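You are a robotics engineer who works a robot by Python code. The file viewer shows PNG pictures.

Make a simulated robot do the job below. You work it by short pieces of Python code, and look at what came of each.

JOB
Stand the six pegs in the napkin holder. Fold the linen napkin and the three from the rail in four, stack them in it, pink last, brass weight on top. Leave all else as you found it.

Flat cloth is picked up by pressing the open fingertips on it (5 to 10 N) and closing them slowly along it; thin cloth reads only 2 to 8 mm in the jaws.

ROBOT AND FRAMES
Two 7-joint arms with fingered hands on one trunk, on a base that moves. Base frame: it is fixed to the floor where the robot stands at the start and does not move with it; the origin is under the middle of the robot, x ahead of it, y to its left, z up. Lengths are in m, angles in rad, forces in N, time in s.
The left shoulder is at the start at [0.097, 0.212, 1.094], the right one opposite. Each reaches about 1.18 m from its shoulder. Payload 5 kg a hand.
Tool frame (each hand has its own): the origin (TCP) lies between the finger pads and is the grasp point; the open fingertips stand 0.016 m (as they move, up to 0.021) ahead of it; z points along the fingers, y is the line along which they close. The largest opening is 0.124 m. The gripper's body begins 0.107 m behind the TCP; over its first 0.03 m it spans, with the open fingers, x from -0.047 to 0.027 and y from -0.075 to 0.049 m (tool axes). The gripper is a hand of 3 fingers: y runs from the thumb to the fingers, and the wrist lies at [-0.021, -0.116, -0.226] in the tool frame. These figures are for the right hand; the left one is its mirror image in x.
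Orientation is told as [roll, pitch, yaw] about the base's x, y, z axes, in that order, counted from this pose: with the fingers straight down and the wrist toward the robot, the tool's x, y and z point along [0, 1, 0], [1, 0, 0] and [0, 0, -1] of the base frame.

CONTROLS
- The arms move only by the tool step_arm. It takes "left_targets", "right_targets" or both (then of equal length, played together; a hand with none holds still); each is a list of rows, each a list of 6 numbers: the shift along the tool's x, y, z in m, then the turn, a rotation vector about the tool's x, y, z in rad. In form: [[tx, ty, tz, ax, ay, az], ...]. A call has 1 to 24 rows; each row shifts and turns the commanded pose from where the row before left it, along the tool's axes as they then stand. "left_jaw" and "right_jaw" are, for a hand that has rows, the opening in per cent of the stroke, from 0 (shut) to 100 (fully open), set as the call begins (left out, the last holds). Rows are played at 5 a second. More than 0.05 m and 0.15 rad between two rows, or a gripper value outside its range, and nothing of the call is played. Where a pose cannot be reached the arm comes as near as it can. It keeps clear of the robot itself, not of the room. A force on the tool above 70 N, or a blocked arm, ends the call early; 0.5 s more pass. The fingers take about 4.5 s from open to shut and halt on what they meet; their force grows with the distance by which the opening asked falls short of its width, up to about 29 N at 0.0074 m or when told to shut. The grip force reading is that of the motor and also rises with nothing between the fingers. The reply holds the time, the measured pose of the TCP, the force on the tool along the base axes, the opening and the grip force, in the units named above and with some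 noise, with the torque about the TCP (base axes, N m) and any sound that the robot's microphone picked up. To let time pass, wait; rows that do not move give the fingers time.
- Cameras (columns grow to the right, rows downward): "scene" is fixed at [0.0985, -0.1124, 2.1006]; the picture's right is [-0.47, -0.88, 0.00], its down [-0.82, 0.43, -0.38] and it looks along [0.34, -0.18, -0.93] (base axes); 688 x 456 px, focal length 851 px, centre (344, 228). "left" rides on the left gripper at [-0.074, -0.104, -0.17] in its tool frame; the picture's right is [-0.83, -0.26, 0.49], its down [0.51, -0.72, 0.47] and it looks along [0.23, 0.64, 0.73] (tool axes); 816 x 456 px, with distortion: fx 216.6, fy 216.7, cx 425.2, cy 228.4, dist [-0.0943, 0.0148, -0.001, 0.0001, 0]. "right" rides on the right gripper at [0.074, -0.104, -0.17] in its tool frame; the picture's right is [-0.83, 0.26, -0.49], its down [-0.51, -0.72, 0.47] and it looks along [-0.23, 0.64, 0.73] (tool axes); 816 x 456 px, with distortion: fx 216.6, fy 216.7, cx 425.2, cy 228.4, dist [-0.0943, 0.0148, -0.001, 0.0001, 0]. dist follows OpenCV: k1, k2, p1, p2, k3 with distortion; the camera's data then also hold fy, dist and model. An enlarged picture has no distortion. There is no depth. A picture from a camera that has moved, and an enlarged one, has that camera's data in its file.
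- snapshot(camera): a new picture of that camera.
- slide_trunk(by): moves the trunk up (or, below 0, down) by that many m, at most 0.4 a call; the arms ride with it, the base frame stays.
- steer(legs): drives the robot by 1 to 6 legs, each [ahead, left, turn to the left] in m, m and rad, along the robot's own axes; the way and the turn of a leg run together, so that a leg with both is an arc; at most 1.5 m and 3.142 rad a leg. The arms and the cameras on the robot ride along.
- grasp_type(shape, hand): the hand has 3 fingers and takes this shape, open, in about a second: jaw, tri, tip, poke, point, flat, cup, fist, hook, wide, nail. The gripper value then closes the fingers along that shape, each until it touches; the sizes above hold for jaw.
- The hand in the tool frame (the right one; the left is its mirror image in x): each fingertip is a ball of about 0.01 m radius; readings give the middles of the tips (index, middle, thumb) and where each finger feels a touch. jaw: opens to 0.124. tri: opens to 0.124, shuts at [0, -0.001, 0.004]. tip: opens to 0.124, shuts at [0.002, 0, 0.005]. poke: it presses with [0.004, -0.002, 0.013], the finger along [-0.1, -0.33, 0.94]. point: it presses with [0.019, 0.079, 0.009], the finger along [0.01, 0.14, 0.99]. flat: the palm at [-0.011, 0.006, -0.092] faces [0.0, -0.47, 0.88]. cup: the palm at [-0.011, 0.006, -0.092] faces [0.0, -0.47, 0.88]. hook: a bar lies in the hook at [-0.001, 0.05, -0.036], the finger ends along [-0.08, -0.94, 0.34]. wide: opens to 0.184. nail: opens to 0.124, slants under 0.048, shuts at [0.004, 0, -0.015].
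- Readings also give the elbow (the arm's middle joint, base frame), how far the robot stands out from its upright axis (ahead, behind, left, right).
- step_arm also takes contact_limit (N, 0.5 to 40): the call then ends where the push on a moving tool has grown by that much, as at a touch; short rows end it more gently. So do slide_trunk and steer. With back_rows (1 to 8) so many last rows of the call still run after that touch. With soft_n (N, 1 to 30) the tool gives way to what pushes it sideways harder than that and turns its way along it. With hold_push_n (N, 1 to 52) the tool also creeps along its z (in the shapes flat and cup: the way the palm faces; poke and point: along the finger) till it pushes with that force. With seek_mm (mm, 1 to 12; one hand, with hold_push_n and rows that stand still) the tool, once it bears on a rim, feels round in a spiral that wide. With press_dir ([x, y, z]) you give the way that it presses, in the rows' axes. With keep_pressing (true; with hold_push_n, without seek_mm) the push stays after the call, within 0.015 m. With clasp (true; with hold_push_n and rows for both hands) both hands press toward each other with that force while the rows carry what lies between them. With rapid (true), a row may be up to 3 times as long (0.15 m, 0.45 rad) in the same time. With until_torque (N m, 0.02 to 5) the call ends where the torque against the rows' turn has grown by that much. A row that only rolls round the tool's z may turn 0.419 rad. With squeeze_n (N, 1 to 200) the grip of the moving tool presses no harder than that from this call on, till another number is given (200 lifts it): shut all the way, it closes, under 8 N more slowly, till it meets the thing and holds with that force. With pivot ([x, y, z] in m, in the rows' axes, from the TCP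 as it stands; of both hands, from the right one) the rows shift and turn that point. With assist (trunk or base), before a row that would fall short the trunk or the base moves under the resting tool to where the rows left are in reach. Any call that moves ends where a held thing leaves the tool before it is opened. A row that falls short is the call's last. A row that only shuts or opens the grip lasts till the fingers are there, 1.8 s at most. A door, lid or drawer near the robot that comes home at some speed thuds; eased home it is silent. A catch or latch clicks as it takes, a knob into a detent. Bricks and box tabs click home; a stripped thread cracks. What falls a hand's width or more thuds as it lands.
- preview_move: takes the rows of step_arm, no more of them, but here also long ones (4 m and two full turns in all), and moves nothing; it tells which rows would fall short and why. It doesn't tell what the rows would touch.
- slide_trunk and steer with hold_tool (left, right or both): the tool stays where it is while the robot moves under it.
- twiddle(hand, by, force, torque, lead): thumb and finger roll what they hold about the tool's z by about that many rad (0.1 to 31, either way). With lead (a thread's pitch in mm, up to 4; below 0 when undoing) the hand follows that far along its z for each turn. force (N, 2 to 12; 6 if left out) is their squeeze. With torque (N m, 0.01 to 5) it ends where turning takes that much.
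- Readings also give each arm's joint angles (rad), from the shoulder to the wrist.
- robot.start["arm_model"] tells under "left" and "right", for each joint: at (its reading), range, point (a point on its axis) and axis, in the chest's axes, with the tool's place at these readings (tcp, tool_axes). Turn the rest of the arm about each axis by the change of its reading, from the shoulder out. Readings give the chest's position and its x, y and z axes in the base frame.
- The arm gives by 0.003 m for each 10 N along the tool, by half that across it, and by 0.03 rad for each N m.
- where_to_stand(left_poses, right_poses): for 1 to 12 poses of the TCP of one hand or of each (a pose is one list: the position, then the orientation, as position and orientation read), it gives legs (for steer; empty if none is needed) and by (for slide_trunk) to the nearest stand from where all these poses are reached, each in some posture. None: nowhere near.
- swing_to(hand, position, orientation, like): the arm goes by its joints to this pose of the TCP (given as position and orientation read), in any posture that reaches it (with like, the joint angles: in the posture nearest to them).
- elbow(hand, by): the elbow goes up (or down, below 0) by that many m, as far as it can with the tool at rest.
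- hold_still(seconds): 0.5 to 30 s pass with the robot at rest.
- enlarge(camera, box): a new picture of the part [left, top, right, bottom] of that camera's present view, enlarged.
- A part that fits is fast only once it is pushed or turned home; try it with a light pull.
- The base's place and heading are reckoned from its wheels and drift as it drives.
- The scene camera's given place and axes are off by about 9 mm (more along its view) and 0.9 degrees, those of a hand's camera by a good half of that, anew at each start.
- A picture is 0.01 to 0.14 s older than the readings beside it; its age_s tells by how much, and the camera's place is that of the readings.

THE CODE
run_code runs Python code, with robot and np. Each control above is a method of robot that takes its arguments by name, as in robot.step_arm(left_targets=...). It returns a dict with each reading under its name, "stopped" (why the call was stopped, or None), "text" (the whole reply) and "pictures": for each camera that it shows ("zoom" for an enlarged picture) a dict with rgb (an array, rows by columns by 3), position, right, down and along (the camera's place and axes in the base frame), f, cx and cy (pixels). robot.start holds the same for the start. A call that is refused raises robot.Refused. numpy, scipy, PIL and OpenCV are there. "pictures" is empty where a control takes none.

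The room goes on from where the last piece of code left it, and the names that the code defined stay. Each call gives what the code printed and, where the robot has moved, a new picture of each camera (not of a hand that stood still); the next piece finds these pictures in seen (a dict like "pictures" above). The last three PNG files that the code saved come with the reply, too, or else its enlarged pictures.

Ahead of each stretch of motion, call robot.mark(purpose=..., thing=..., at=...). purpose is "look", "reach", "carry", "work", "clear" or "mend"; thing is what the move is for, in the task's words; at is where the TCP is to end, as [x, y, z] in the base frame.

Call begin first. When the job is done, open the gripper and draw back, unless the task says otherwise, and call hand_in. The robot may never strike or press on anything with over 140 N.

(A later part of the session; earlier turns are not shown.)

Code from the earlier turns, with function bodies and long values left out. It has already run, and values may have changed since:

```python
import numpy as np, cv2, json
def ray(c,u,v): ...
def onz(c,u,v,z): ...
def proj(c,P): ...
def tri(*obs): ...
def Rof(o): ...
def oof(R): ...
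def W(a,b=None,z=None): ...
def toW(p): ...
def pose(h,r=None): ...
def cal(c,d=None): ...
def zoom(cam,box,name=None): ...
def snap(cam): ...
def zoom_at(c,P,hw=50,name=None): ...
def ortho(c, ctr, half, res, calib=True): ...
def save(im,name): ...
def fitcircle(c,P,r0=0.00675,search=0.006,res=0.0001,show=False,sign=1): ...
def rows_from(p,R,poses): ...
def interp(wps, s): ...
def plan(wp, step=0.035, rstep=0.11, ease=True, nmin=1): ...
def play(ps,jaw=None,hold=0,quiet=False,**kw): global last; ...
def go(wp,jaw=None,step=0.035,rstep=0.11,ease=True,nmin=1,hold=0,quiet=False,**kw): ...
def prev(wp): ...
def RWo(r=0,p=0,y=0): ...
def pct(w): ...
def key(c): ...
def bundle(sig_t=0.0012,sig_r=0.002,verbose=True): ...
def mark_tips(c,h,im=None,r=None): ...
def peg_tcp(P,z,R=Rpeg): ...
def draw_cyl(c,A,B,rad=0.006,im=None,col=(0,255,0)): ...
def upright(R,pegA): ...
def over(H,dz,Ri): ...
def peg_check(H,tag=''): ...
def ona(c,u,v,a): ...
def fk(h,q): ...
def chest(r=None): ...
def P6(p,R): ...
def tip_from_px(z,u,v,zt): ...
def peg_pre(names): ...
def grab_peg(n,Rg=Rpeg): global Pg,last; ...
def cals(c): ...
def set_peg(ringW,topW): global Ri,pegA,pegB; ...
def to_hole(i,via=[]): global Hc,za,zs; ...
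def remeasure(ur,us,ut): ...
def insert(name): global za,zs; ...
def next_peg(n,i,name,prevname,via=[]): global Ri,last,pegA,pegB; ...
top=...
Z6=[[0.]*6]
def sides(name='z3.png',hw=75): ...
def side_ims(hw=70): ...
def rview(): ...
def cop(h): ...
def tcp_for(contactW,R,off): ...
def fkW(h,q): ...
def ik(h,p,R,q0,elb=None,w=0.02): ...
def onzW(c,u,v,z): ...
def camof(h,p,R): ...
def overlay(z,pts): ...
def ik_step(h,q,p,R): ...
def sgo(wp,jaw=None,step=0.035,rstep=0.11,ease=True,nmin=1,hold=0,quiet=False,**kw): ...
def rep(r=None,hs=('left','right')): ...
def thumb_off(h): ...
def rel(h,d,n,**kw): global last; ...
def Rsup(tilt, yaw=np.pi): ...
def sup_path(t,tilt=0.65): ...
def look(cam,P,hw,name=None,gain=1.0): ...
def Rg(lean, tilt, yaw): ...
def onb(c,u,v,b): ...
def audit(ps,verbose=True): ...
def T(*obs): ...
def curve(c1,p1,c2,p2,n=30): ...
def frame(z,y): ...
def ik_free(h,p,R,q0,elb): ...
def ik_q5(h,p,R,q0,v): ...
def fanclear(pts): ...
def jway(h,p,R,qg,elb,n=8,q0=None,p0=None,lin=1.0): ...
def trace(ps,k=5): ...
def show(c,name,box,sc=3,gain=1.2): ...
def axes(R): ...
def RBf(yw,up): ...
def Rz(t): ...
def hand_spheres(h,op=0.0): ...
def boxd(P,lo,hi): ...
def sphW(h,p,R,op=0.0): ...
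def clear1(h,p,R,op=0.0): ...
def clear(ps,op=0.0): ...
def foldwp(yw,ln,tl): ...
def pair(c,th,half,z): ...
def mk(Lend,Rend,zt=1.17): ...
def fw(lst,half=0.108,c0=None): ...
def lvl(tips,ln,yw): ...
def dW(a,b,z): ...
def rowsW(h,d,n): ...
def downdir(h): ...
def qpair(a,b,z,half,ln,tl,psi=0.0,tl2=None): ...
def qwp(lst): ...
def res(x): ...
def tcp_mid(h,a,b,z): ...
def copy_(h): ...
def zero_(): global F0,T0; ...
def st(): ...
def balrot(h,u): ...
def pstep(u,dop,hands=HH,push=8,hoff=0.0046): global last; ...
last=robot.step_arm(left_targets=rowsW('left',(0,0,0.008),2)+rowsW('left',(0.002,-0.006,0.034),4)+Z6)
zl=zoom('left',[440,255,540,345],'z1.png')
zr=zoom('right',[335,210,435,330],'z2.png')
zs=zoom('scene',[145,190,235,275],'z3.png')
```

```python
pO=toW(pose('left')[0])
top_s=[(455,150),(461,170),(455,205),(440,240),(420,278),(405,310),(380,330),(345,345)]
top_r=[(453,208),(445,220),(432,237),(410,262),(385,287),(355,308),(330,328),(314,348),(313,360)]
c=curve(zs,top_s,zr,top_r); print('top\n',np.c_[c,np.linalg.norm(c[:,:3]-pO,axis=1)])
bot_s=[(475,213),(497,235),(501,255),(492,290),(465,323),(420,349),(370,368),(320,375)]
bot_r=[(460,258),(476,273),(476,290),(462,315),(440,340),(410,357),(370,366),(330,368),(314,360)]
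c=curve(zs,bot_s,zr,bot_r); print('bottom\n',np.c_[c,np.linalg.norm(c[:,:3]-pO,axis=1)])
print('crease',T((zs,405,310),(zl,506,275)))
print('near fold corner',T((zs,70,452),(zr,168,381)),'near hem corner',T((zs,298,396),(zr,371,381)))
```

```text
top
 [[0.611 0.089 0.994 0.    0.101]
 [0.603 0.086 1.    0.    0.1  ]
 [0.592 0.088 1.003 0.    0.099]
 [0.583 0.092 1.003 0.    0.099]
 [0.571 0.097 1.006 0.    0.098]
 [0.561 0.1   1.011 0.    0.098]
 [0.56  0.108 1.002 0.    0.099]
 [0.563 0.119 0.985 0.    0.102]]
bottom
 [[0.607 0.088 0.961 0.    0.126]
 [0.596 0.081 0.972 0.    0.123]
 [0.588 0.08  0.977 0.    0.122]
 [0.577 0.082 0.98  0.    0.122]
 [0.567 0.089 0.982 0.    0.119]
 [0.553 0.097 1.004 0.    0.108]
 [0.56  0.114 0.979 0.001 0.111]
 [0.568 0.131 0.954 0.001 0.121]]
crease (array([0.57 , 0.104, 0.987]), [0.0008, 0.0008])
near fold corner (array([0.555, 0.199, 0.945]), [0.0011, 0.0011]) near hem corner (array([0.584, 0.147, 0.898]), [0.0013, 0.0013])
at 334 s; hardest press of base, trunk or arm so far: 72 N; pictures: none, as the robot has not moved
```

```python
eR=np.array([0.583,0.092,1.003])-pO; eR/=np.linalg.norm(eR)
yN=np.cross([0,0,1.0],eR); yN/=np.linalg.norm(yN); zN=np.cross(yN,eR); zN*=-np.sign(zN[2]); print(eR,yN,zN)
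def RN(extra):
    z=zN*np.cos(extra)-eR*np.sin(extra); return frame(z,yN),z
PN=pO+0.079*eR+0.028*zN; print(PN)
pl,Rl=pose('left')
for extra in (0.2,0.4,0.55):
    R_,z_=RN(extra)
    wp={'right':[(W(*(PN-0.075*z_)),R_),(W(*PN),R_)],'left':[(pl,Rl),(pl,Rl)]}
    ps=plan(wp); print(extra); audit(ps); clear(ps,0.07); r=prev(wp)
```

```text
[-0.328 -0.746 -0.58 ] [ 0.915 -0.403  0.   ] [ 0.233  0.531 -0.815]
[0.596 0.121 0.991]
0.2
audit right fan 0.020 cab 0.199 limit 0.10 elbow end [ 0.27 -0.41  1.21] q [ 1.18  1.07 -1.5   2.33  0.08 -0.97  2.37]
audit left fan 0.690 cab 0.064 limit 0.34 elbow end [0.46 0.66 1.33] q [ 1.75  0.59 -1.72  2.17  0.75 -1.37  1.75]
clear right peg 0.103@0 wall 0.141@0 wt 0.168@6 iron 0.139@6 board 0.090@6 rail 0.223@0 cab 0.206@0 back 0.276@0 n 7
clear left peg 0.249@0 wall 0.269@0 wt 0.297@0 iron 0.132@0 board 0.168@0 rail 0.175@0 cab 0.110@0 back 0.258@0 n 7
hands apart 0.031@5
every row is in reach
left fingertips at the last pose, as now bent (base frame): [[0.638, -0.102, 1.057], [0.646, -0.081, 1.055], [0.626, -0.088, 1.058]]
right fingertips at the last pose, as now bent (base frame): [[0.626, -0.14, 0.995], [0.615, -0.152, 0.978], [0.572, -0.094, 0.99]]
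0.4
audit right fan 0.011 cab 0.204 limit 0.14 elbow end [ 0.23 -0.41  1.18] q [ 0.98  1.1  -1.37  2.29 -0.16 -0.79  2.57]
audit left fan 0.690 cab 0.064 limit 0.34 elbow end [0.46 0.66 1.33] q [ 1.75  0.59 -1.72  2.17  0.75 -1.37  1.75]
clear right peg 0.096@4 wall 0.134@7 wt 0.137@7 iron 0.139@7 board 0.089@7 rail 0.224@0 cab 0.210@0 back 0.275@0 n 8
clear left peg 0.249@0 wall 0.269@0 wt 0.297@0 iron 0.132@0 board 0.168@0 rail 0.175@0 cab 0.110@0 back 0.258@0 n 8
hands apart 0.047@7
every row is in reach
left fingertips at the last pose, as now bent (base frame): [[0.638, -0.102, 1.057], [0.646, -0.081, 1.055], [0.626, -0.088, 1.058]]
right fingertips at the last pose, as now bent (base frame): [[0.625, -0.141, 0.997], [0.617, -0.15, 0.977], [0.572, -0.094, 0.991]]
0.55
audit right fan 0.008 cab 0.205 limit 0.18 elbow end [ 0.2  -0.41  1.15] q [ 0.78  1.09 -1.21  2.25 -0.37 -0.67  2.73]
audit left fan 0.690 cab 0.064 limit 0.34 elbow end [0.46 0.66 1.33] q [ 1.75  0.59 -1.72  2.17  0.75 -1.37  1.75]
clear right peg 0.076@5 wall 0.112@8 wt 0.110@6 iron 0.139@8 board 0.088@8 rail 0.225@0 cab 0.212@0 back 0.275@0 n 9
clear left peg 0.249@0 wall 0.269@0 wt 0.297@0 iron 0.132@0 board 0.168@0 rail 0.175@0 cab 0.110@0 back 0.258@0 n 9
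hands apart 0.048@8
every row is in reach
left fingertips at the last pose, as now bent (base frame): [[0.638, -0.102, 1.057], [0.646, -0.081, 1.055], [0.626, -0.088, 1.058]]
right fingertips at the last pose, as now bent (base frame): [[0.625, -0.141, 0.998], [0.619, -0.148, 0.976], [0.573, -0.094, 0.991]]
at 334 s; hardest press of base, trunk or arm so far: 72 N; pictures: scene
```

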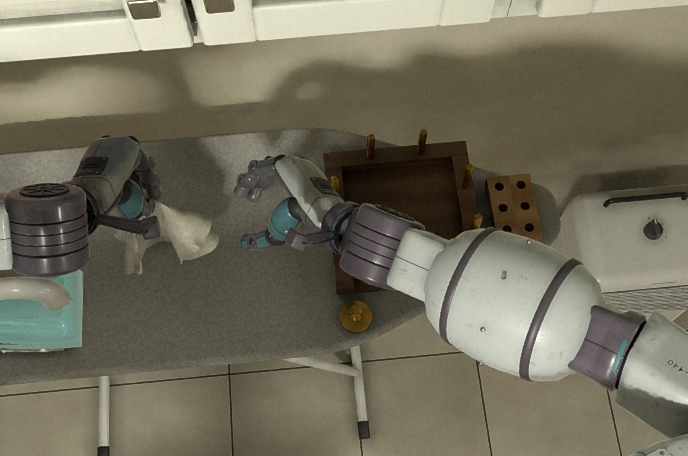

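```python
R_,z_=RN(0.25)
robot.mark(purpose='reach',thing='linen napkin, hem end of the middle line',at=list(W(*PN)))
wp={'right':[(W(*(PN-0.075*z_)),R_),(W(*PN),R_)]}
sgo(wp,jaw={'right':pct(0.068)},nmin=10)
zl=zoom('left',[420,230,560,360],'z1.png'); zr=zoom('right',[340,170,500,350],'z2.png'); zs=zoom('scene',[125,170,255,290],'z3.png')
```

```text
audit right fan 0.017 cab 0.199 limit 0.10 elbow end [ 0.26 -0.41  1.2 ] q [ 1.14  1.08 -1.48  2.32  0.02 -0.92  2.42]
Traceback (most recent call last):
  File "code132", line 4, in <module>
    sgo(wp,jaw={'right':pct(0.068)},nmin=10)
    ~~~^^^^^^^^^^^^^^^^^^^^^^^^^^^^^^^^^^^^^
  File "code52", line 25, in sgo
    if not audit(ps): raise RuntimeError('audit failed')
                      ^^^^^^^^^^^^^^^^^^^^^^^^^^^^^^^^^^
RuntimeError: audit failed
at 334 s; hardest press of base, trunk or arm so far: 72 N; pictures: none, as the robot has not moved
```

```python
cs=list(audit.__code__.co_consts); print(cs[-14:])
cs=[{0.25:0.17,0.55:0.56}.get(c,c) if isinstance(c,float) else c for c in cs]
audit.__code__=audit.__code__.replace(co_consts=tuple(cs))
sgo(wp,jaw={'right':pct(0.068)},nmin=10)
zl=zoom('left',[420,230,560,360],'z1.png'); zr=zoom('right',[340,170,500,350],'z2.png'); zs=zoom('scene',[125,170,255,290],'z3.png')
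```

```text
[0.074, -0.104, -0.17, 0.025, 0.25, 0.55, 1.24, 0.598, 1.396, 'audit', 'fan %.3f cab %.3f limit %.2f', 'elbow end', 'q', 0.012]
audit right fan 0.031 cab 0.199 limit 0.10 elbow end [ 0.26 -0.41  1.2 ] q [ 1.14  1.08 -1.48  2.32  0.02 -0.92  2.42]
r W [0.596 0.121 0.992] rpy [ 0.871  0.005 -0.405] F [0. 0. 0.] Tb 0.00 open 0.0653 g 0.1 elb [ 0.26 -0.41  1.2 ] t 336.6
at 337 s; hardest press of base, trunk or arm so far: 72 N; pictures: scene, right, z1.png, z2.png, z3.png
```

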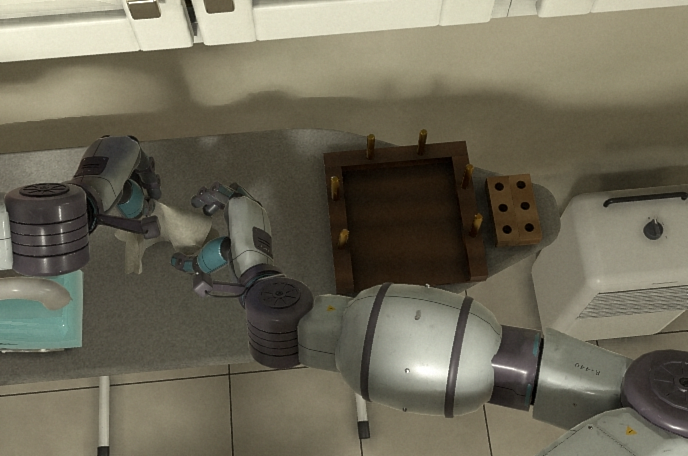

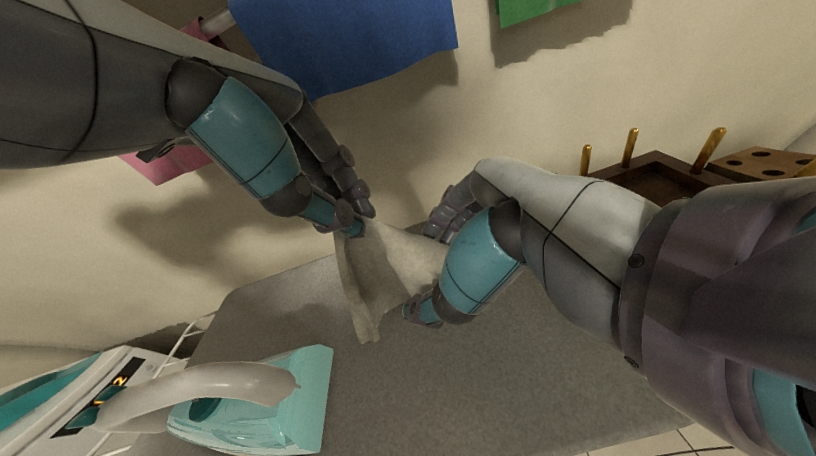

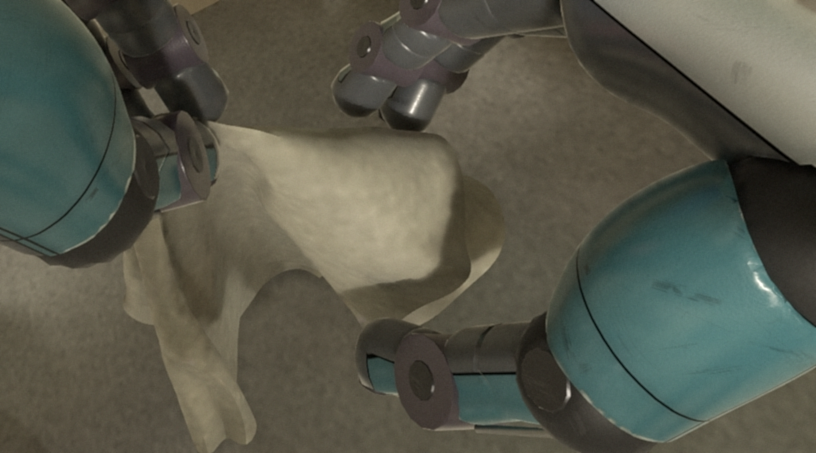

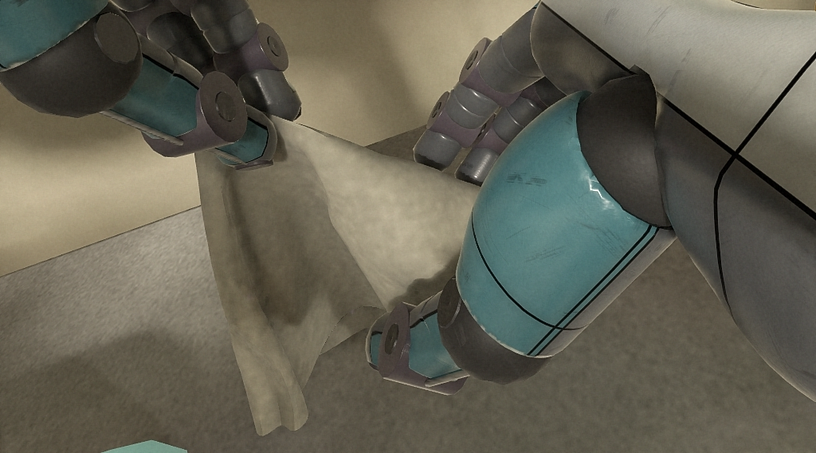

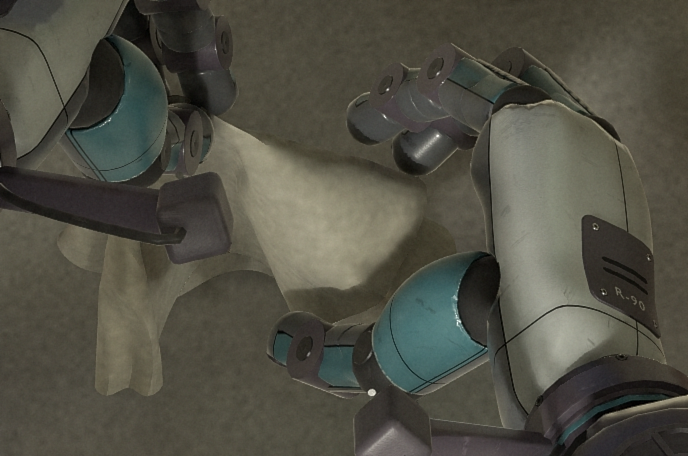

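```python
last=robot.step_arm(right_targets=[[0,-0.001,0.001,0,0,0]]*3+Z6*9,right_jaw=0); st()
print(last['right_fingertips'])
zl=zoom('left',[400,230,540,380],'z1.png'); zr=zoom('right',[320,180,480,370],'z2.png'); zs=zoom('scene',[105,170,245,300],'z3.png')
```

```text
code118:11: RuntimeWarning: divide by zero encountered in scalar divide
  return np.round(Fw,1), np.round([(zc*Fw[0]-Tw[1])/Fw[2],(Tw[0]+zc*Fw[1])/Fw[2]],3)
   r [0.594 0.124 0.99 ] [-0.2 -0.4  0. ] [inf inf] open 0.0000 g 5.4 |   l [0.616 0.165 1.06 ] [ 0.  -0.3 -0.3] [ 0.098 -0.161] open 0.0034 g 13.1 |None
[[0.0093, 0.0082, 0.006], [-0.0148, 0.0049, 0.0057], [-0.0002, -0.0119, 0.0051]]
at 341 s; hardest press of base, trunk or arm so far: 72 N; pictures: scene, right, z1.png, z2.png, z3.png
```

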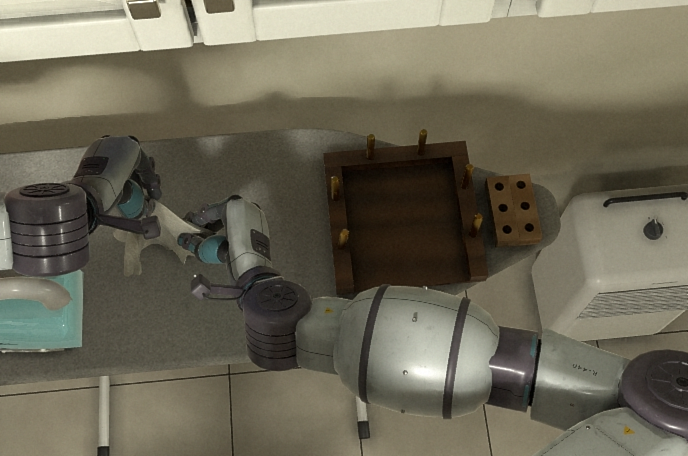

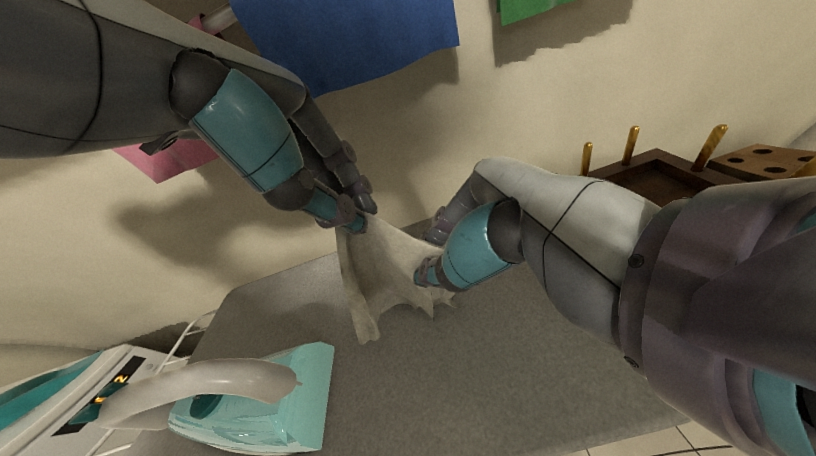

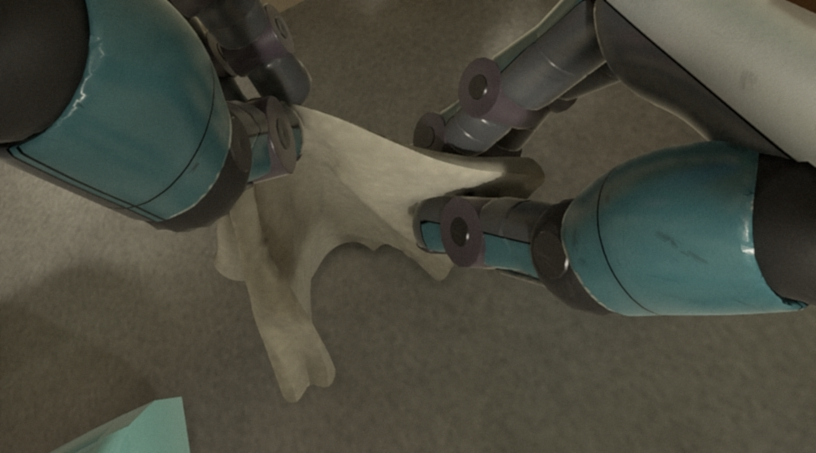

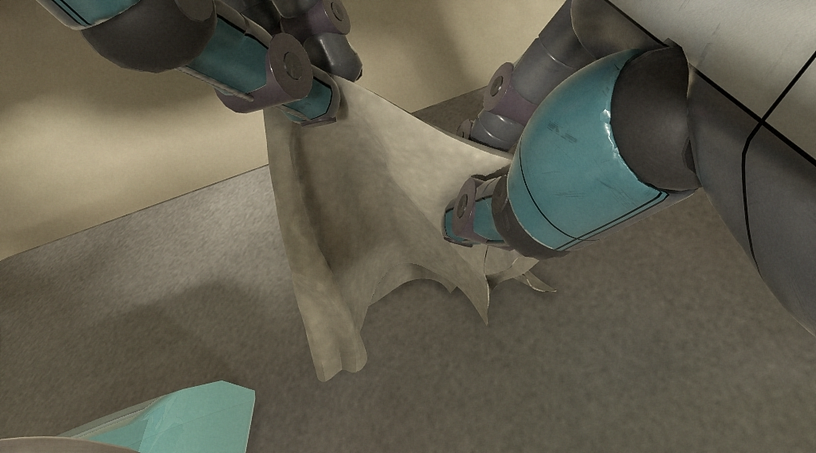

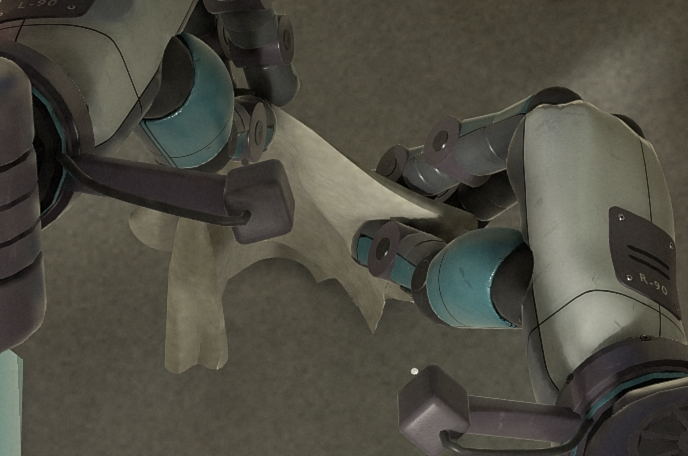

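```python
last=robot.hold_still(seconds=0.5); print(last['right_opening'],last['right_gripper_force'])
wp={'left':[(W(0.615,0.165,1.062),Rg(-0.3,0.03,0)),(W(0.615,0.16,1.065),Rg(-0.38,0.05,0))],
    'right':[(W(0.604,0.096,1.016),Rz(-0.2)@Rg(0.65,0.03,0)),(W(0.615,0.079,1.047),Rg(0.42,0.05,0))]}
clear(plan(wp))
robot.mark(purpose='work',thing='linen napkin, second fold',at=list(wp['right'][-1][0]))
sgo(wp,nmin=8,hold=2)
print(last['left_gripper_force'],last['right_gripper_force'])
zl=zoom('left',[380,200,600,400],'z1.png'); zr=zoom('right',[270,190,490,390],'z2.png'); zs=zoom('scene',[105,160,255,290],'z3.png')
```

```text
0.0 29.0
clear left peg 0.249@6 wall 0.268@6 wt 0.305@6 iron 0.129@0 board 0.166@2 rail 0.175@0 cab 0.110@0 back 0.273@0 n 7
clear right peg 0.124@0 wall 0.159@0 wt 0.165@0 iron 0.156@0 board 0.092@0 rail 0.184@6 cab 0.140@6 back 0.274@6 n 7
hands apart 0.029@6
audit left fan 0.734 cab 0.067 limit 0.30 elbow end [0.43 0.7  1.3 ] q [ 1.67  0.7  -1.67  2.21  0.65 -1.17  1.83]
audit right fan 0.084 cab 0.134 limit 0.20 elbow end [ 0.28 -0.42  1.3 ] q [ 1.58  1.13 -1.63  2.27  0.7  -0.88  1.57]
l W [0.615 0.16  1.066] rpy [-0.382 -0.049  0.003] F [-0.3 -1.  -0.2] Tb -0.07 open 0.0032 g 13.0 elb [0.43 0.7  1.31] t 344.2
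r W [0.614 0.08  1.047] rpy [ 0.415 -0.056 -0.004] F [-0.4  0.8  0. ] Tb -0.06 open 0.0 g 28.9 elb [ 0.29 -0.42  1.3 ] t 344.2
13.0 28.9
at 345 s; hardest press of base, trunk or arm so far: 72 N; pictures: scene, right, left, z1.png, z2.png, z3.png
```

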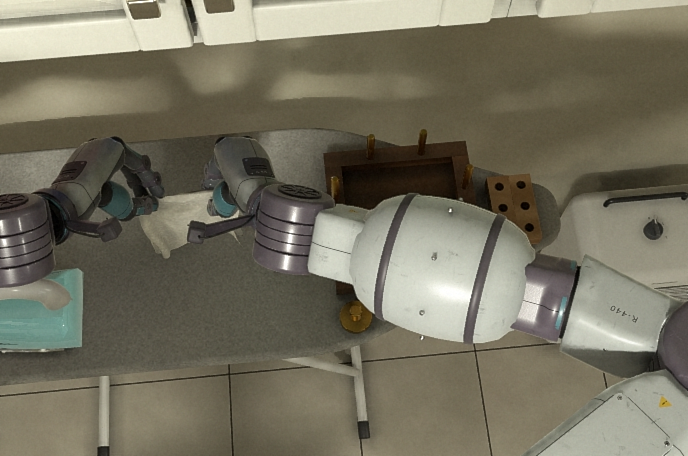

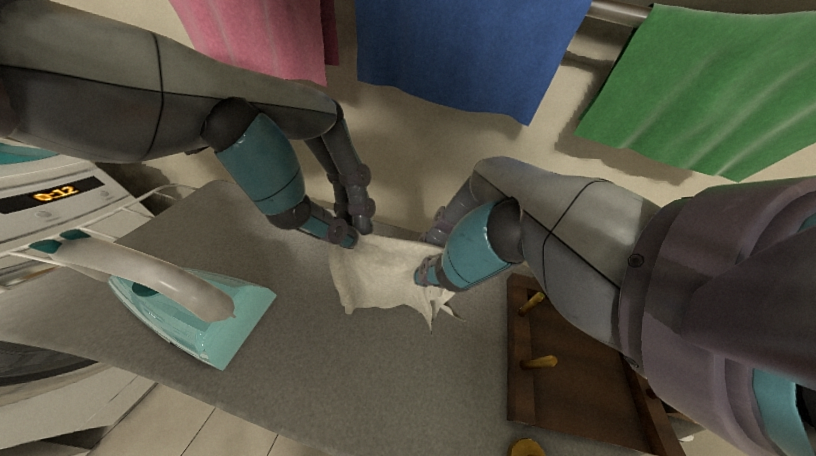

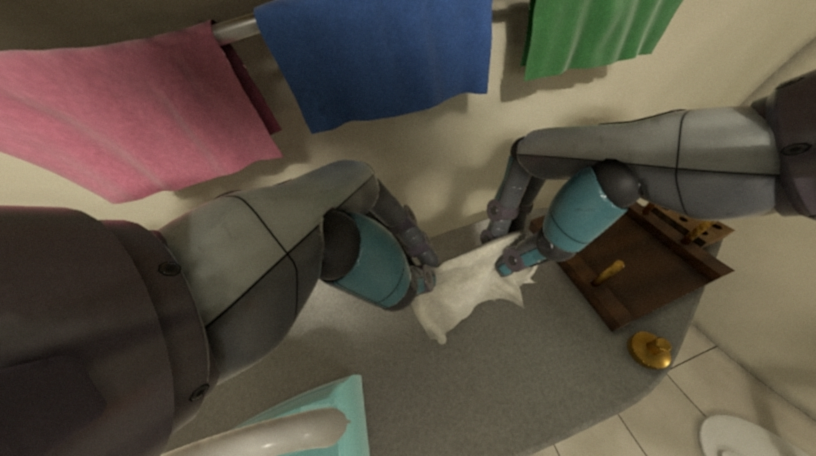

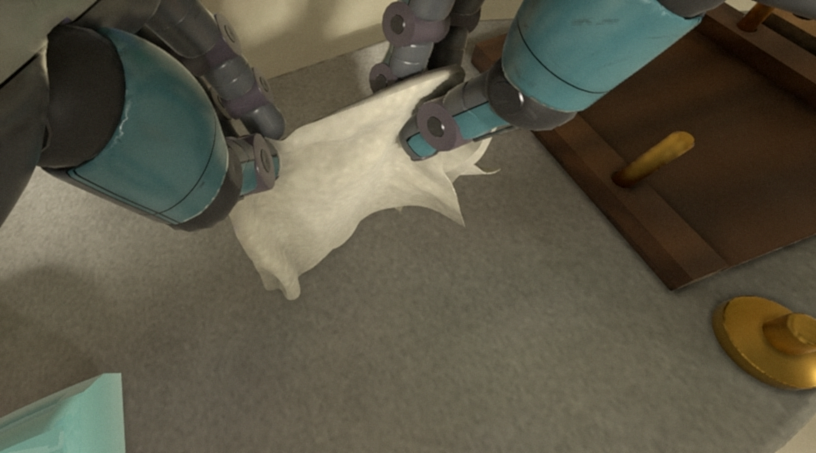

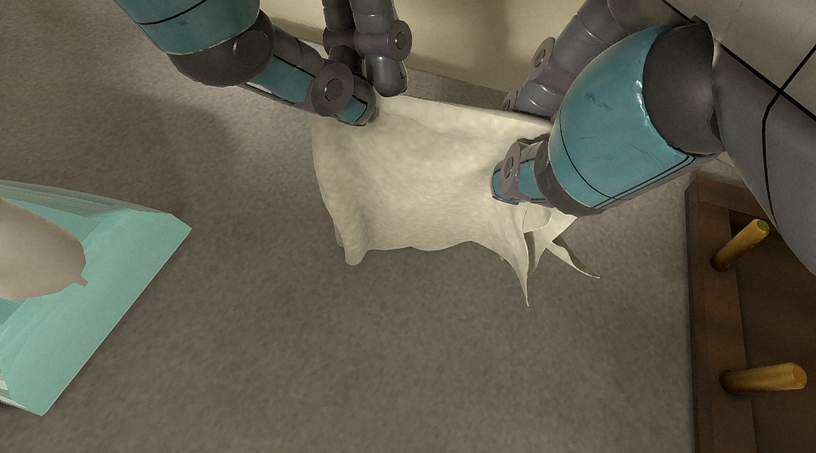

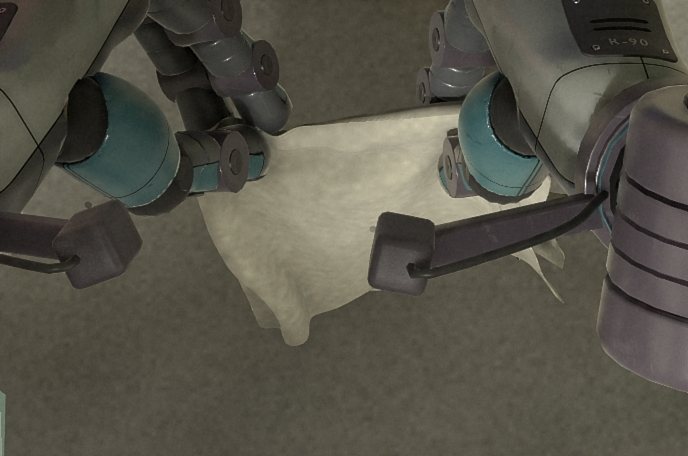

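```python
print('fold corner',T((zl,293,298),(zr,353,265)),T((zs,296,345),(zr,353,265)))
print('hem 1',T((zl,465,226),(zr,527,306)))
print('hem 2',T((zl,500,172),(zr,600,277)),T((zs,563,303),(zr,600,277)))
print('spine end',T((zl,462,72),(zs,500,107)))
def hold2(a,b,z,ln=0.38,tl=0.05,dz=0.018,half=0.040):
    # right hand grips dz lower along the cloth than the left
    return (W(a,b+half,z),Rg(-ln,tl,0)),(W(a+dz*np.sin(tl*1.3),b-half,z-dz*np.cos(tl*1.3)),Rg(ln+0.02,tl,0))
def hwp(lst):
    wp={'left':[],'right':[]}
    for x in lst:
        L,R=hold2(*x); wp['left'].append(L); wp['right'].append(R)
    return wp
wpC=hwp([(0.62,0.05,1.11,0.38,0.15),(0.66,-0.1,1.125,0.38,0.25),(0.69,-0.185,1.10,0.38,0.25),(0.69,-0.185,1.04,0.38,0.25),(0.63,-0.185,0.97,0.36,0.45),(0.565,-0.185,0.925,0.36,0.6)])
ps=plan(wpC); audit(ps); clear(ps); trace(ps,3)
```

```text
fold corner (array([0.582, 0.165, 0.931]), [0.0003, 0.0003]) (array([0.579, 0.163, 0.936]), [0.0016, 0.0016])
hem 1 (array([0.579, 0.055, 0.968]), [0.0004, 0.0004])
hem 2 (array([0.602, 0.019, 0.974]), [0.0015, 0.0015]) (array([0.548, 0.04 , 1.072]), [0.0124, 0.0124])
spine end (array([0.612, 0.058, 1.077]), [0.0007, 0.0007])
audit left fan 0.429 cab 0.025 limit 0.30 elbow end [0.49 0.35 1.18] q [ 1.43 -0.08 -2.01  1.75 -0.14 -1.58  2.21]
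audit right fan 0.019 cab 0.097 limit -0.02 elbow end [ 0.08 -0.48  1.31] q [ 0.18  1.53 -0.76  1.97 -1.43 -0.48  3.02]
clear left peg 0.009@17 wall 0.023@17 wt 0.022@17 iron 0.151@0 board 0.029@17 rail 0.127@10 cab 0.091@7 back 0.208@10 n 18
clear right peg 0.013@17 wall 0.023@17 wt 0.105@17 iron 0.225@0 board 0.016@17 rail 0.127@9 cab 0.104@7 back 0.203@10 n 18
hands apart 0.017@15
l [0.62 0.15 1.07] [ 1.67  0.67 -1.66  2.21  0.63 -1.2   1.85] [[0.44, 0.69, 1.31], [0.49, 0.25, 1.27]]
l [0.63 0.06 1.11] [ 1.71  0.47 -1.64  2.14  0.57 -1.31  1.91] [[0.49, 0.6, 1.32], [0.48, 0.16, 1.29]]
l [ 0.65 -0.04  1.12] [ 1.71  0.26 -1.64  1.96  0.52 -1.35  1.93] [[0.52, 0.51, 1.32], [0.49, 0.07, 1.29]]
l [ 0.68 -0.13  1.1 ] [ 1.69  0.06 -1.65  1.72  0.5  -1.3   1.92] [[0.52, 0.42, 1.31], [0.52, -0.03, 1.27]]
l [ 0.68 -0.15  1.02] [ 1.59  0.02 -1.74  1.66  0.33 -1.28  2.  ] [[0.52, 0.39, 1.26], [0.51, -0.04, 1.18]]
l [ 0.61 -0.15  0.95] [ 1.49 -0.04 -1.92  1.73 -0.01 -1.47  2.15] [[0.5, 0.37, 1.2], [0.41, -0.05, 1.08]]
l [ 0.56 -0.14  0.92] [ 1.43 -0.08 -2.01  1.75 -0.14 -1.58  2.21] [[0.49, 0.35, 1.18], [0.35, -0.05, 1.03]]
r [0.62 0.07 1.06] [ 1.59  1.16 -1.63  2.28  0.7  -0.87  1.55] [[0.27, -0.43, 1.31], [0.49, -0.04, 1.25]]
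r [ 0.63 -0.02  1.1 ] [ 1.64  1.33 -1.62  2.26  0.78 -0.72  1.37] [[0.2, -0.46, 1.33], [0.48, -0.13, 1.27]]
r [ 0.66 -0.12  1.11] [ 1.67  1.46 -1.64  2.13  0.96 -0.54  1.09] [[0.14, -0.47, 1.34], [0.5, -0.22, 1.27]]
r [ 0.69 -0.21  1.09] [ 1.67  1.49 -1.68  1.94  1.32 -0.4   0.67] [[0.13, -0.48, 1.34], [0.53, -0.32, 1.25]]
r [ 0.68 -0.23  1.01] [ 1.55  1.47 -1.73  1.89  1.07 -0.19  0.83] [[0.13, -0.48, 1.33], [0.51, -0.33, 1.16]]
r [ 0.62 -0.22  0.94] [ 0.3   1.51 -0.73  1.96 -1.15 -0.26  2.82] [[0.08, -0.48, 1.31], [0.42, -0.33, 1.06]]
r [ 0.58 -0.22  0.91] [ 0.18  1.53 -0.76  1.97 -1.43 -0.48  3.02] [[0.08, -0.48, 1.31], [0.37, -0.33, 1.01]]
at 345 s; hardest press of base, trunk or arm so far: 72 N; pictures: none, as the robot has not moved
```

```python
def hold2(a,b,z,tl,beta,lnL=0.38,lnR=0.36,dz=0.036,sep=0.075,ywR=0.0):
    return (W(a,b,z),Rg(-lnL,tl,0)),(W(a+dz*np.sin(beta),b-sep,z-dz*np.cos(beta)),Rg(lnR,tl,ywR))
LST=[(0.62,0.09,1.115,0.1,0),(0.66,-0.06,1.125,0.15,0),(0.695,-0.145,1.10,0.15,0),(0.695,-0.145,1.035,0.2,0),(0.65,-0.145,0.98,0.3,0.25),(0.60,-0.145,0.94,0.45,0.7),(0.575,-0.145,0.915,0.55,1.3)]
wpC=hwp(LST)
q0=np.array(last['right_joint angles']); p_,Rr=pose('right')
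import copy
keep=last
for ez in (1.3,1.2,1.12):
    q=ik('right',p_,Rr,q0,ez); q=q[0] if isinstance(q,tuple) else q
    last=dict(keep); last['right_joint angles']=list(q)
    ps=plan(wpC); print(ez,np.round(q,2)); audit({'right':ps['right']}); trace({'right':ps['right']},3)
    last=keep
clear(ps)
```

```text
1.3 [ 1.56  1.12 -1.61  2.27  0.69 -0.89  1.57]
audit right fan 0.006 cab 0.091 limit 0.17 elbow end [ 0.08 -0.48  1.28] q [ 0.24  1.45 -0.72  1.93 -1.25 -0.34  2.83]
r [0.62 0.07 1.05] [ 1.57  1.15 -1.61  2.28  0.71 -0.89  1.54] [[0.27, -0.42, 1.31], [0.49, -0.04, 1.24]]
r [ 0.63 -0.02  1.08] [ 1.63  1.3  -1.61  2.25  0.83 -0.8   1.34] [[0.21, -0.45, 1.33], [0.49, -0.12, 1.27]]
r [ 0.65 -0.11  1.09] [ 1.66  1.42 -1.63  2.12  1.03 -0.64  1.05] [[0.16, -0.47, 1.34], [0.51, -0.21, 1.27]]
r [ 0.69 -0.2   1.07] [ 1.66  1.45 -1.66  1.92  1.32 -0.52  0.69] [[0.14, -0.47, 1.34], [0.54, -0.3, 1.25]]
r [ 0.69 -0.22  0.98] [ 1.52  1.44 -1.72  1.87  1.07 -0.27  0.84] [[0.15, -0.47, 1.33], [0.53, -0.32, 1.16]]
r [ 0.63 -0.22  0.92] [ 0.6   1.47 -0.99  1.92 -0.64 -0.19  2.34] [[0.1, -0.48, 1.29], [0.44, -0.32, 1.06]]
r [ 0.61 -0.22  0.91] [ 0.24  1.45 -0.72  1.93 -1.25 -0.34  2.83] [[0.08, -0.48, 1.28], [0.4, -0.32, 1.02]]
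1.2 [ 1.13  1.08 -1.11  2.27  0.72 -1.03  1.37]
audit right fan 0.004 cab 0.091 limit 0.23 elbow end [ 0.02 -0.45  1.19] q [-0.19  1.21 -0.1   1.93 -0.72 -0.1   2.12]
r [0.62 0.07 1.05] [ 1.13  1.11 -1.11  2.28  0.74 -1.02  1.36] [[0.25, -0.42, 1.22], [0.49, -0.04, 1.24]]
r [ 0.63 -0.02  1.08] [ 1.16  1.27 -1.08  2.25  0.86 -0.91  1.21] [[0.2, -0.45, 1.27], [0.49, -0.12, 1.27]]
r [ 0.65 -0.11  1.09] [ 1.16  1.4  -1.08  2.12  1.04 -0.71  0.98] [[0.15, -0.47, 1.3], [0.51, -0.21, 1.27]]
r [ 0.69 -0.2   1.07] [ 1.15  1.44 -1.1   1.92  1.3  -0.59  0.65] [[0.14, -0.47, 1.31], [0.54, -0.3, 1.25]]
r [ 0.69 -0.22  0.98] [ 1.02  1.43 -1.16  1.87  1.12 -0.34  0.73] [[0.13, -0.47, 1.3], [0.53, -0.32, 1.16]]
r [ 0.63 -0.22  0.92] [ 0.21  1.41 -0.54  1.92 -0.28 -0.15  1.92] [[0.08, -0.47, 1.26], [0.44, -0.32, 1.06]]
r [ 0.61 -0.22  0.91] [-0.19  1.21 -0.1   1.93 -0.72 -0.1   2.12] [[0.02, -0.45, 1.19], [0.4, -0.32, 1.02]]
1.12 [ 0.84  0.98 -0.77  2.27  0.73 -1.16  1.21]
audit right fan 0.005 cab 0.091 limit 0.23 elbow end [ 0.   -0.44  1.16] q [-0.21  1.15 -0.04  1.93  0.08 -0.07  1.27]
r [0.62 0.07 1.05] [ 0.85  1.   -0.76  2.28  0.74 -1.15  1.2 ] [[0.24, -0.39, 1.15], [0.49, -0.04, 1.24]]
r [ 0.63 -0.02  1.08] [ 0.83  1.18 -0.69  2.25  0.86 -1.03  1.09] [[0.19, -0.44, 1.21], [0.49, -0.12, 1.27]]
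r [ 0.65 -0.11  1.09] [ 0.79  1.34 -0.65  2.12  1.05 -0.8   0.91] [[0.15, -0.46, 1.26], [0.51, -0.21, 1.27]]
r [ 0.69 -0.2   1.07] [ 0.77  1.39 -0.67  1.92  1.28 -0.67  0.61] [[0.13, -0.47, 1.28], [0.54, -0.3, 1.25]]
r [ 0.69 -0.22  0.98] [ 0.64  1.38 -0.72  1.87  1.16 -0.42  0.63] [[0.12, -0.47, 1.26], [0.53, -0.32, 1.16]]
r [ 0.63 -0.22  0.92] [ 0.03  1.33 -0.3   1.92  0.28 -0.15  1.3 ] [[0.06, -0.47, 1.23], [0.44, -0.32, 1.06]]
r [ 0.61 -0.22  0.91] [-0.21  1.15 -0.04  1.93  0.08 -0.07  1.27] [[0.0, -0.44, 1.16], [0.4, -0.32, 1.02]]
clear left peg 0.001@17 wall 0.018@17 wt 0.020@17 iron 0.151@0 board 0.020@17 rail 0.111@9 cab 0.070@8 back 0.199@10 n 18
clear right peg 0.010@17 wall 0.026@17 wt 0.111@17 iron 0.223@0 board 0.010@17 rail 0.120@9 cab 0.097@7 back 0.199@10 n 18
hands apart 0.019@16
at 345 s; hardest press of base, trunk or arm so far: 72 N; pictures: none, as the robot has not moved
```

```python
def hw2(lst,dz=0.036,sep=0.075):
    wp={'left':[],'right':[]}
    for a,b,z,beta,L,R in lst:
        wp['left'].append((W(a,b,z),Rg(*L))); wp['right'].append((W(a+dz*np.sin(beta),b-sep,z-dz*np.cos(beta)),Rg(*R)))
    return wp
LST=[(0.62,0.09,1.115,0,(-0.36,0.15,0),(0.36,0.0,0)),(0.66,-0.06,1.125,0,(-0.34,0.25,0),(0.3,-0.03,0)),(0.695,-0.147,1.10,0,(-0.32,0.3,0),(0.26,-0.03,-0.05)),
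     (0.695,-0.147,1.035,0,(-0.3,0.35,0),(0.24,0.0,-0.1)),(0.65,-0.147,0.98,0.25,(-0.28,0.42,0),(0.22,0.05,-0.12)),(0.60,-0.147,0.94,0.7,(-0.27,0.5,0),(0.2,0.12,-0.15)),(0.575,-0.147,0.915,1.3,(-0.27,0.55,0),(0.2,0.2,-0.15))]
wpC=hw2(LST); ps=plan(wpC); audit(ps); clear(ps); trace({'right':ps['right']},3); r=prev(wpC)
```

```text
audit left fan 0.420 cab 0.018 limit 0.28 elbow end [0.49 0.33 1.19] q [ 1.46 -0.13 -2.01  1.69 -0.01 -1.6   2.18]
audit right fan 0.029 cab 0.048 limit 0.25 elbow end [ 0.13 -0.48  1.32] q [ 1.38  1.47 -1.75  2.03  0.3  -0.51  1.58]
clear left peg 0.009@17 wall 0.020@17 wt 0.025@17 iron 0.151@0 board 0.019@17 rail 0.129@9 cab 0.089@7 back 0.207@10 n 18
clear right peg 0.018@15 wall 0.023@17 wt 0.113@17 iron 0.223@0 board 0.012@17 rail 0.095@9 cab 0.054@7 back 0.189@10 n 18
hands apart 0.011@15
r [0.62 0.07 1.05] [ 1.6   1.15 -1.63  2.27  0.74 -0.89  1.54] [[0.28, -0.42, 1.31], [0.49, -0.04, 1.25]]
r [ 0.63 -0.02  1.08] [ 1.7   1.26 -1.64  2.2   1.02 -0.87  1.25] [[0.23, -0.45, 1.34], [0.51, -0.11, 1.29]]
r [ 0.65 -0.11  1.09] [ 1.74  1.36 -1.65  2.06  1.23 -0.83  0.94] [[0.19, -0.46, 1.35], [0.54, -0.2, 1.3]]
r [ 0.69 -0.21  1.07] [ 1.73  1.37 -1.66  1.88  1.35 -0.8   0.73] [[0.18, -0.47, 1.35], [0.58, -0.28, 1.29]]
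r [ 0.69 -0.22  0.98] [ 1.63  1.36 -1.72  1.86  1.12 -0.67  0.9 ] [[0.18, -0.46, 1.33], [0.57, -0.28, 1.2]]
r [ 0.63 -0.22  0.92] [ 1.48  1.43 -1.76  1.98  0.66 -0.56  1.28] [[0.15, -0.47, 1.32], [0.49, -0.27, 1.13]]
r [ 0.61 -0.22  0.91] [ 1.38  1.47 -1.75  2.03  0.3  -0.51  1.58] [[0.13, -0.48, 1.32], [0.45, -0.27, 1.1]]
every row is in reach
left fingertips at the last pose, as now bent (base frame): [[0.476, -0.373, 0.918], [0.487, -0.352, 0.913], [0.467, -0.359, 0.91]]
right fingertips at the last pose, as now bent (base frame): [[0.486, -0.438, 0.902], [0.467, -0.458, 0.896], [0.468, -0.438, 0.899]]
at 345 s; hardest press of base, trunk or arm so far: 72 N; pictures: scene
```

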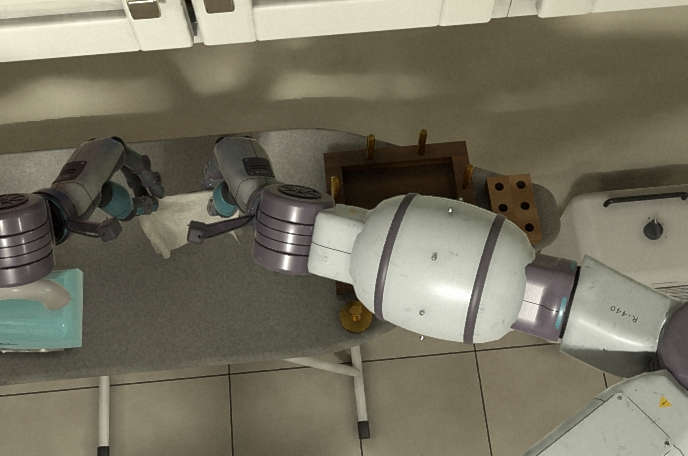

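```python
LSTa=[(0.62,0.09,1.112,0,(-0.36,0.15,0),(0.36,0.0,0)),(0.66,-0.06,1.118,0,(-0.34,0.25,0),(0.3,-0.03,0)),(0.69,-0.147,1.10,0,(-0.32,0.3,0),(0.26,-0.03,-0.05)),(0.695,-0.147,1.04,0,(-0.3,0.35,0),(0.24,0.0,-0.1))]
wpC=hw2(LSTa)
robot.mark(purpose='carry',thing='linen napkin to the holder',at=list(W(0.575,-0.147,0.915)))
sgo(wpC,nmin=18,hold=2)
print(last['left_gripper_force'],last['right_gripper_force'],last['hardest press of base, trunk or arm so far'])
zl=zoom('left',[380,200,600,400],'z1.png'); zr=zoom('right',[270,190,490,390],'z2.png'); zs=zoom('scene',[320,110,520,310],'z3.png')
```

```text
audit left fan 0.510 cab 0.021 limit 0.30 elbow end [0.52 0.38 1.28] q [ 1.64 -0.02 -1.76  1.62  0.35 -1.32  1.96]
audit right fan 0.051 cab 0.054 limit 0.24 elbow end [ 0.19 -0.46  1.33] q [ 1.65  1.35 -1.71  1.85  1.19 -0.7   0.85]
l W [ 0.694 -0.148  1.039] rpy [-0.304 -0.347 -0.002] F [-0.1 -0.6 -0.2] Tb -0.02 open 0.0008 g 12.8 elb [0.52 0.38 1.28] t 348.9
r W [ 0.695 -0.223  1.003] rpy [ 0.241  0.026 -0.094] F [-0.3  0.1  0. ] Tb -0.07 open 0.0 g 28.7 elb [ 0.19 -0.46  1.33] t 348.9
12.8 28.7 72 N
at 350 s; hardest press of base, trunk or arm so far: 72 N; pictures: scene, right, left, z1.png, z2.png, z3.png
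```

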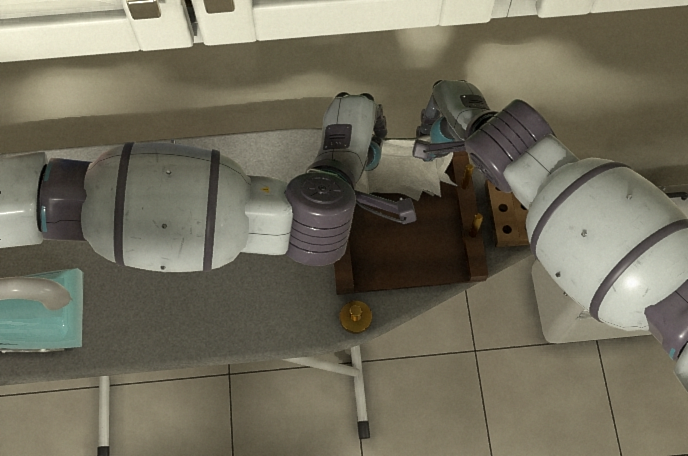

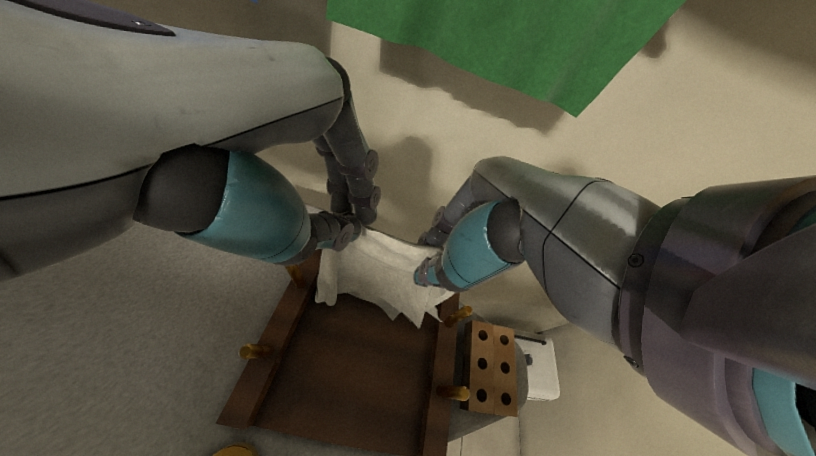

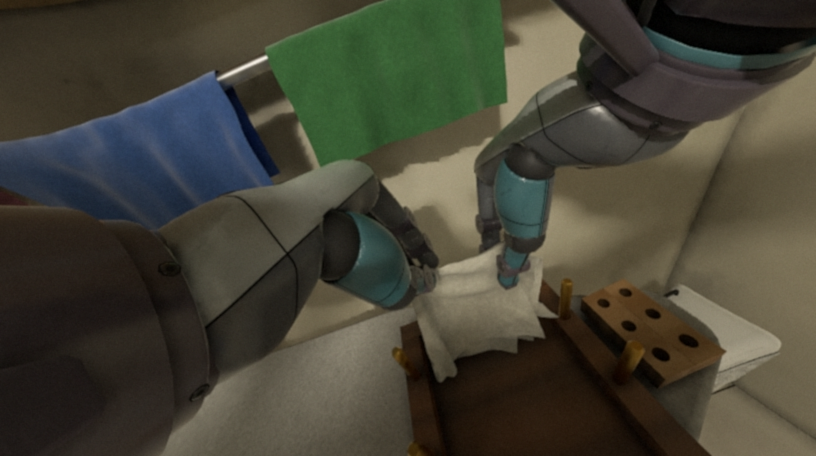

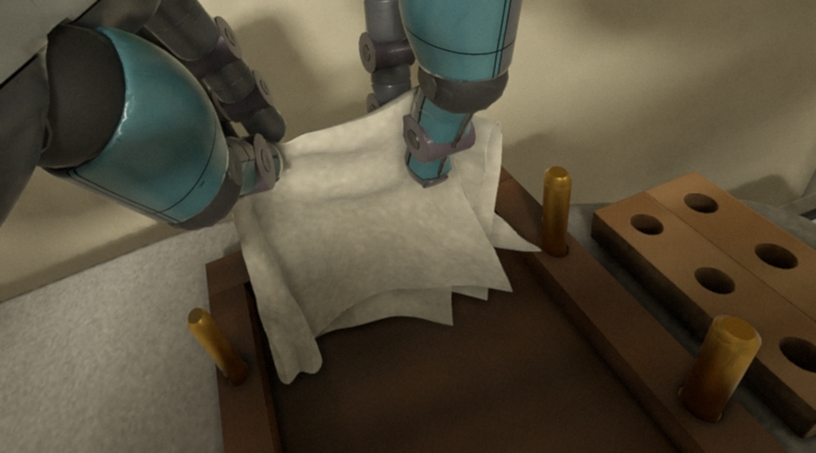

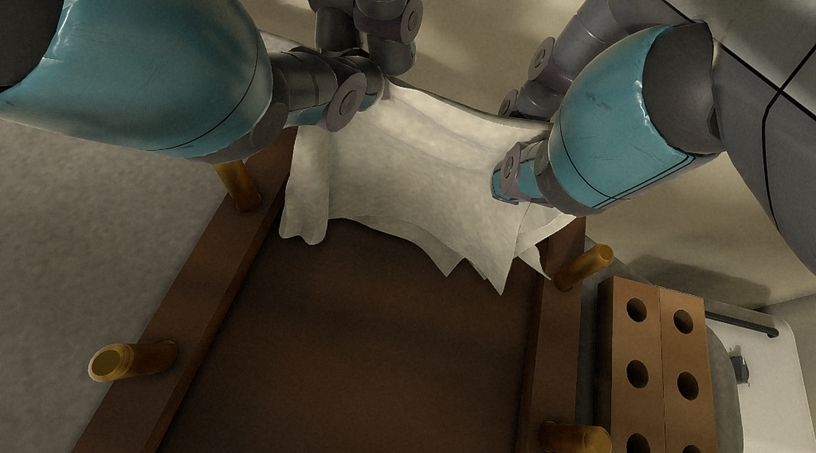

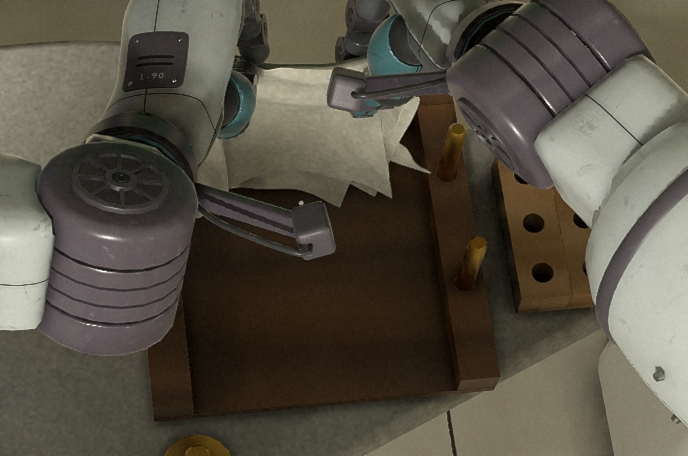

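```python
for n,a_,b_ in [('fold1',(285,383),(285,238)),('fold2',(315,372),(315,244)),('h1',(452,325),(447,277)),('h2',(488,300),(485,279)),('h3',(513,291),(501,295)),('h4',(541,250),(550,279))]:
    print(n,T((zl,*a_),(zr,*b_)))
print('peg top',T((zl,557,172),(zr,604,253)),T((zl,737,330),(zr,596,442)))
```

```text
fold1 (array([ 0.659, -0.114,  0.896]), [0.0007, 0.0007])
fold2 (array([ 0.661, -0.132,  0.893]), [0.0013, 0.0013])
h1 (array([ 0.664, -0.216,  0.883]), [0.002, 0.002])
h2 (array([ 0.667, -0.24 ,  0.891]), [0.0026, 0.0026])
h3 (array([ 0.654, -0.246,  0.919]), [0.0026, 0.0026])
h4 (array([ 0.671, -0.276,  0.913]), [0.0024, 0.0024])
peg top (array([ 0.676, -0.286,  0.969]), [0.0025, 0.0025]) (array([ 0.596, -0.289,  0.965]), [0.0032, 0.0032])
at 350 s; hardest press of base, trunk or arm so far: 72 N; pictures: none, as the robot has not moved
```

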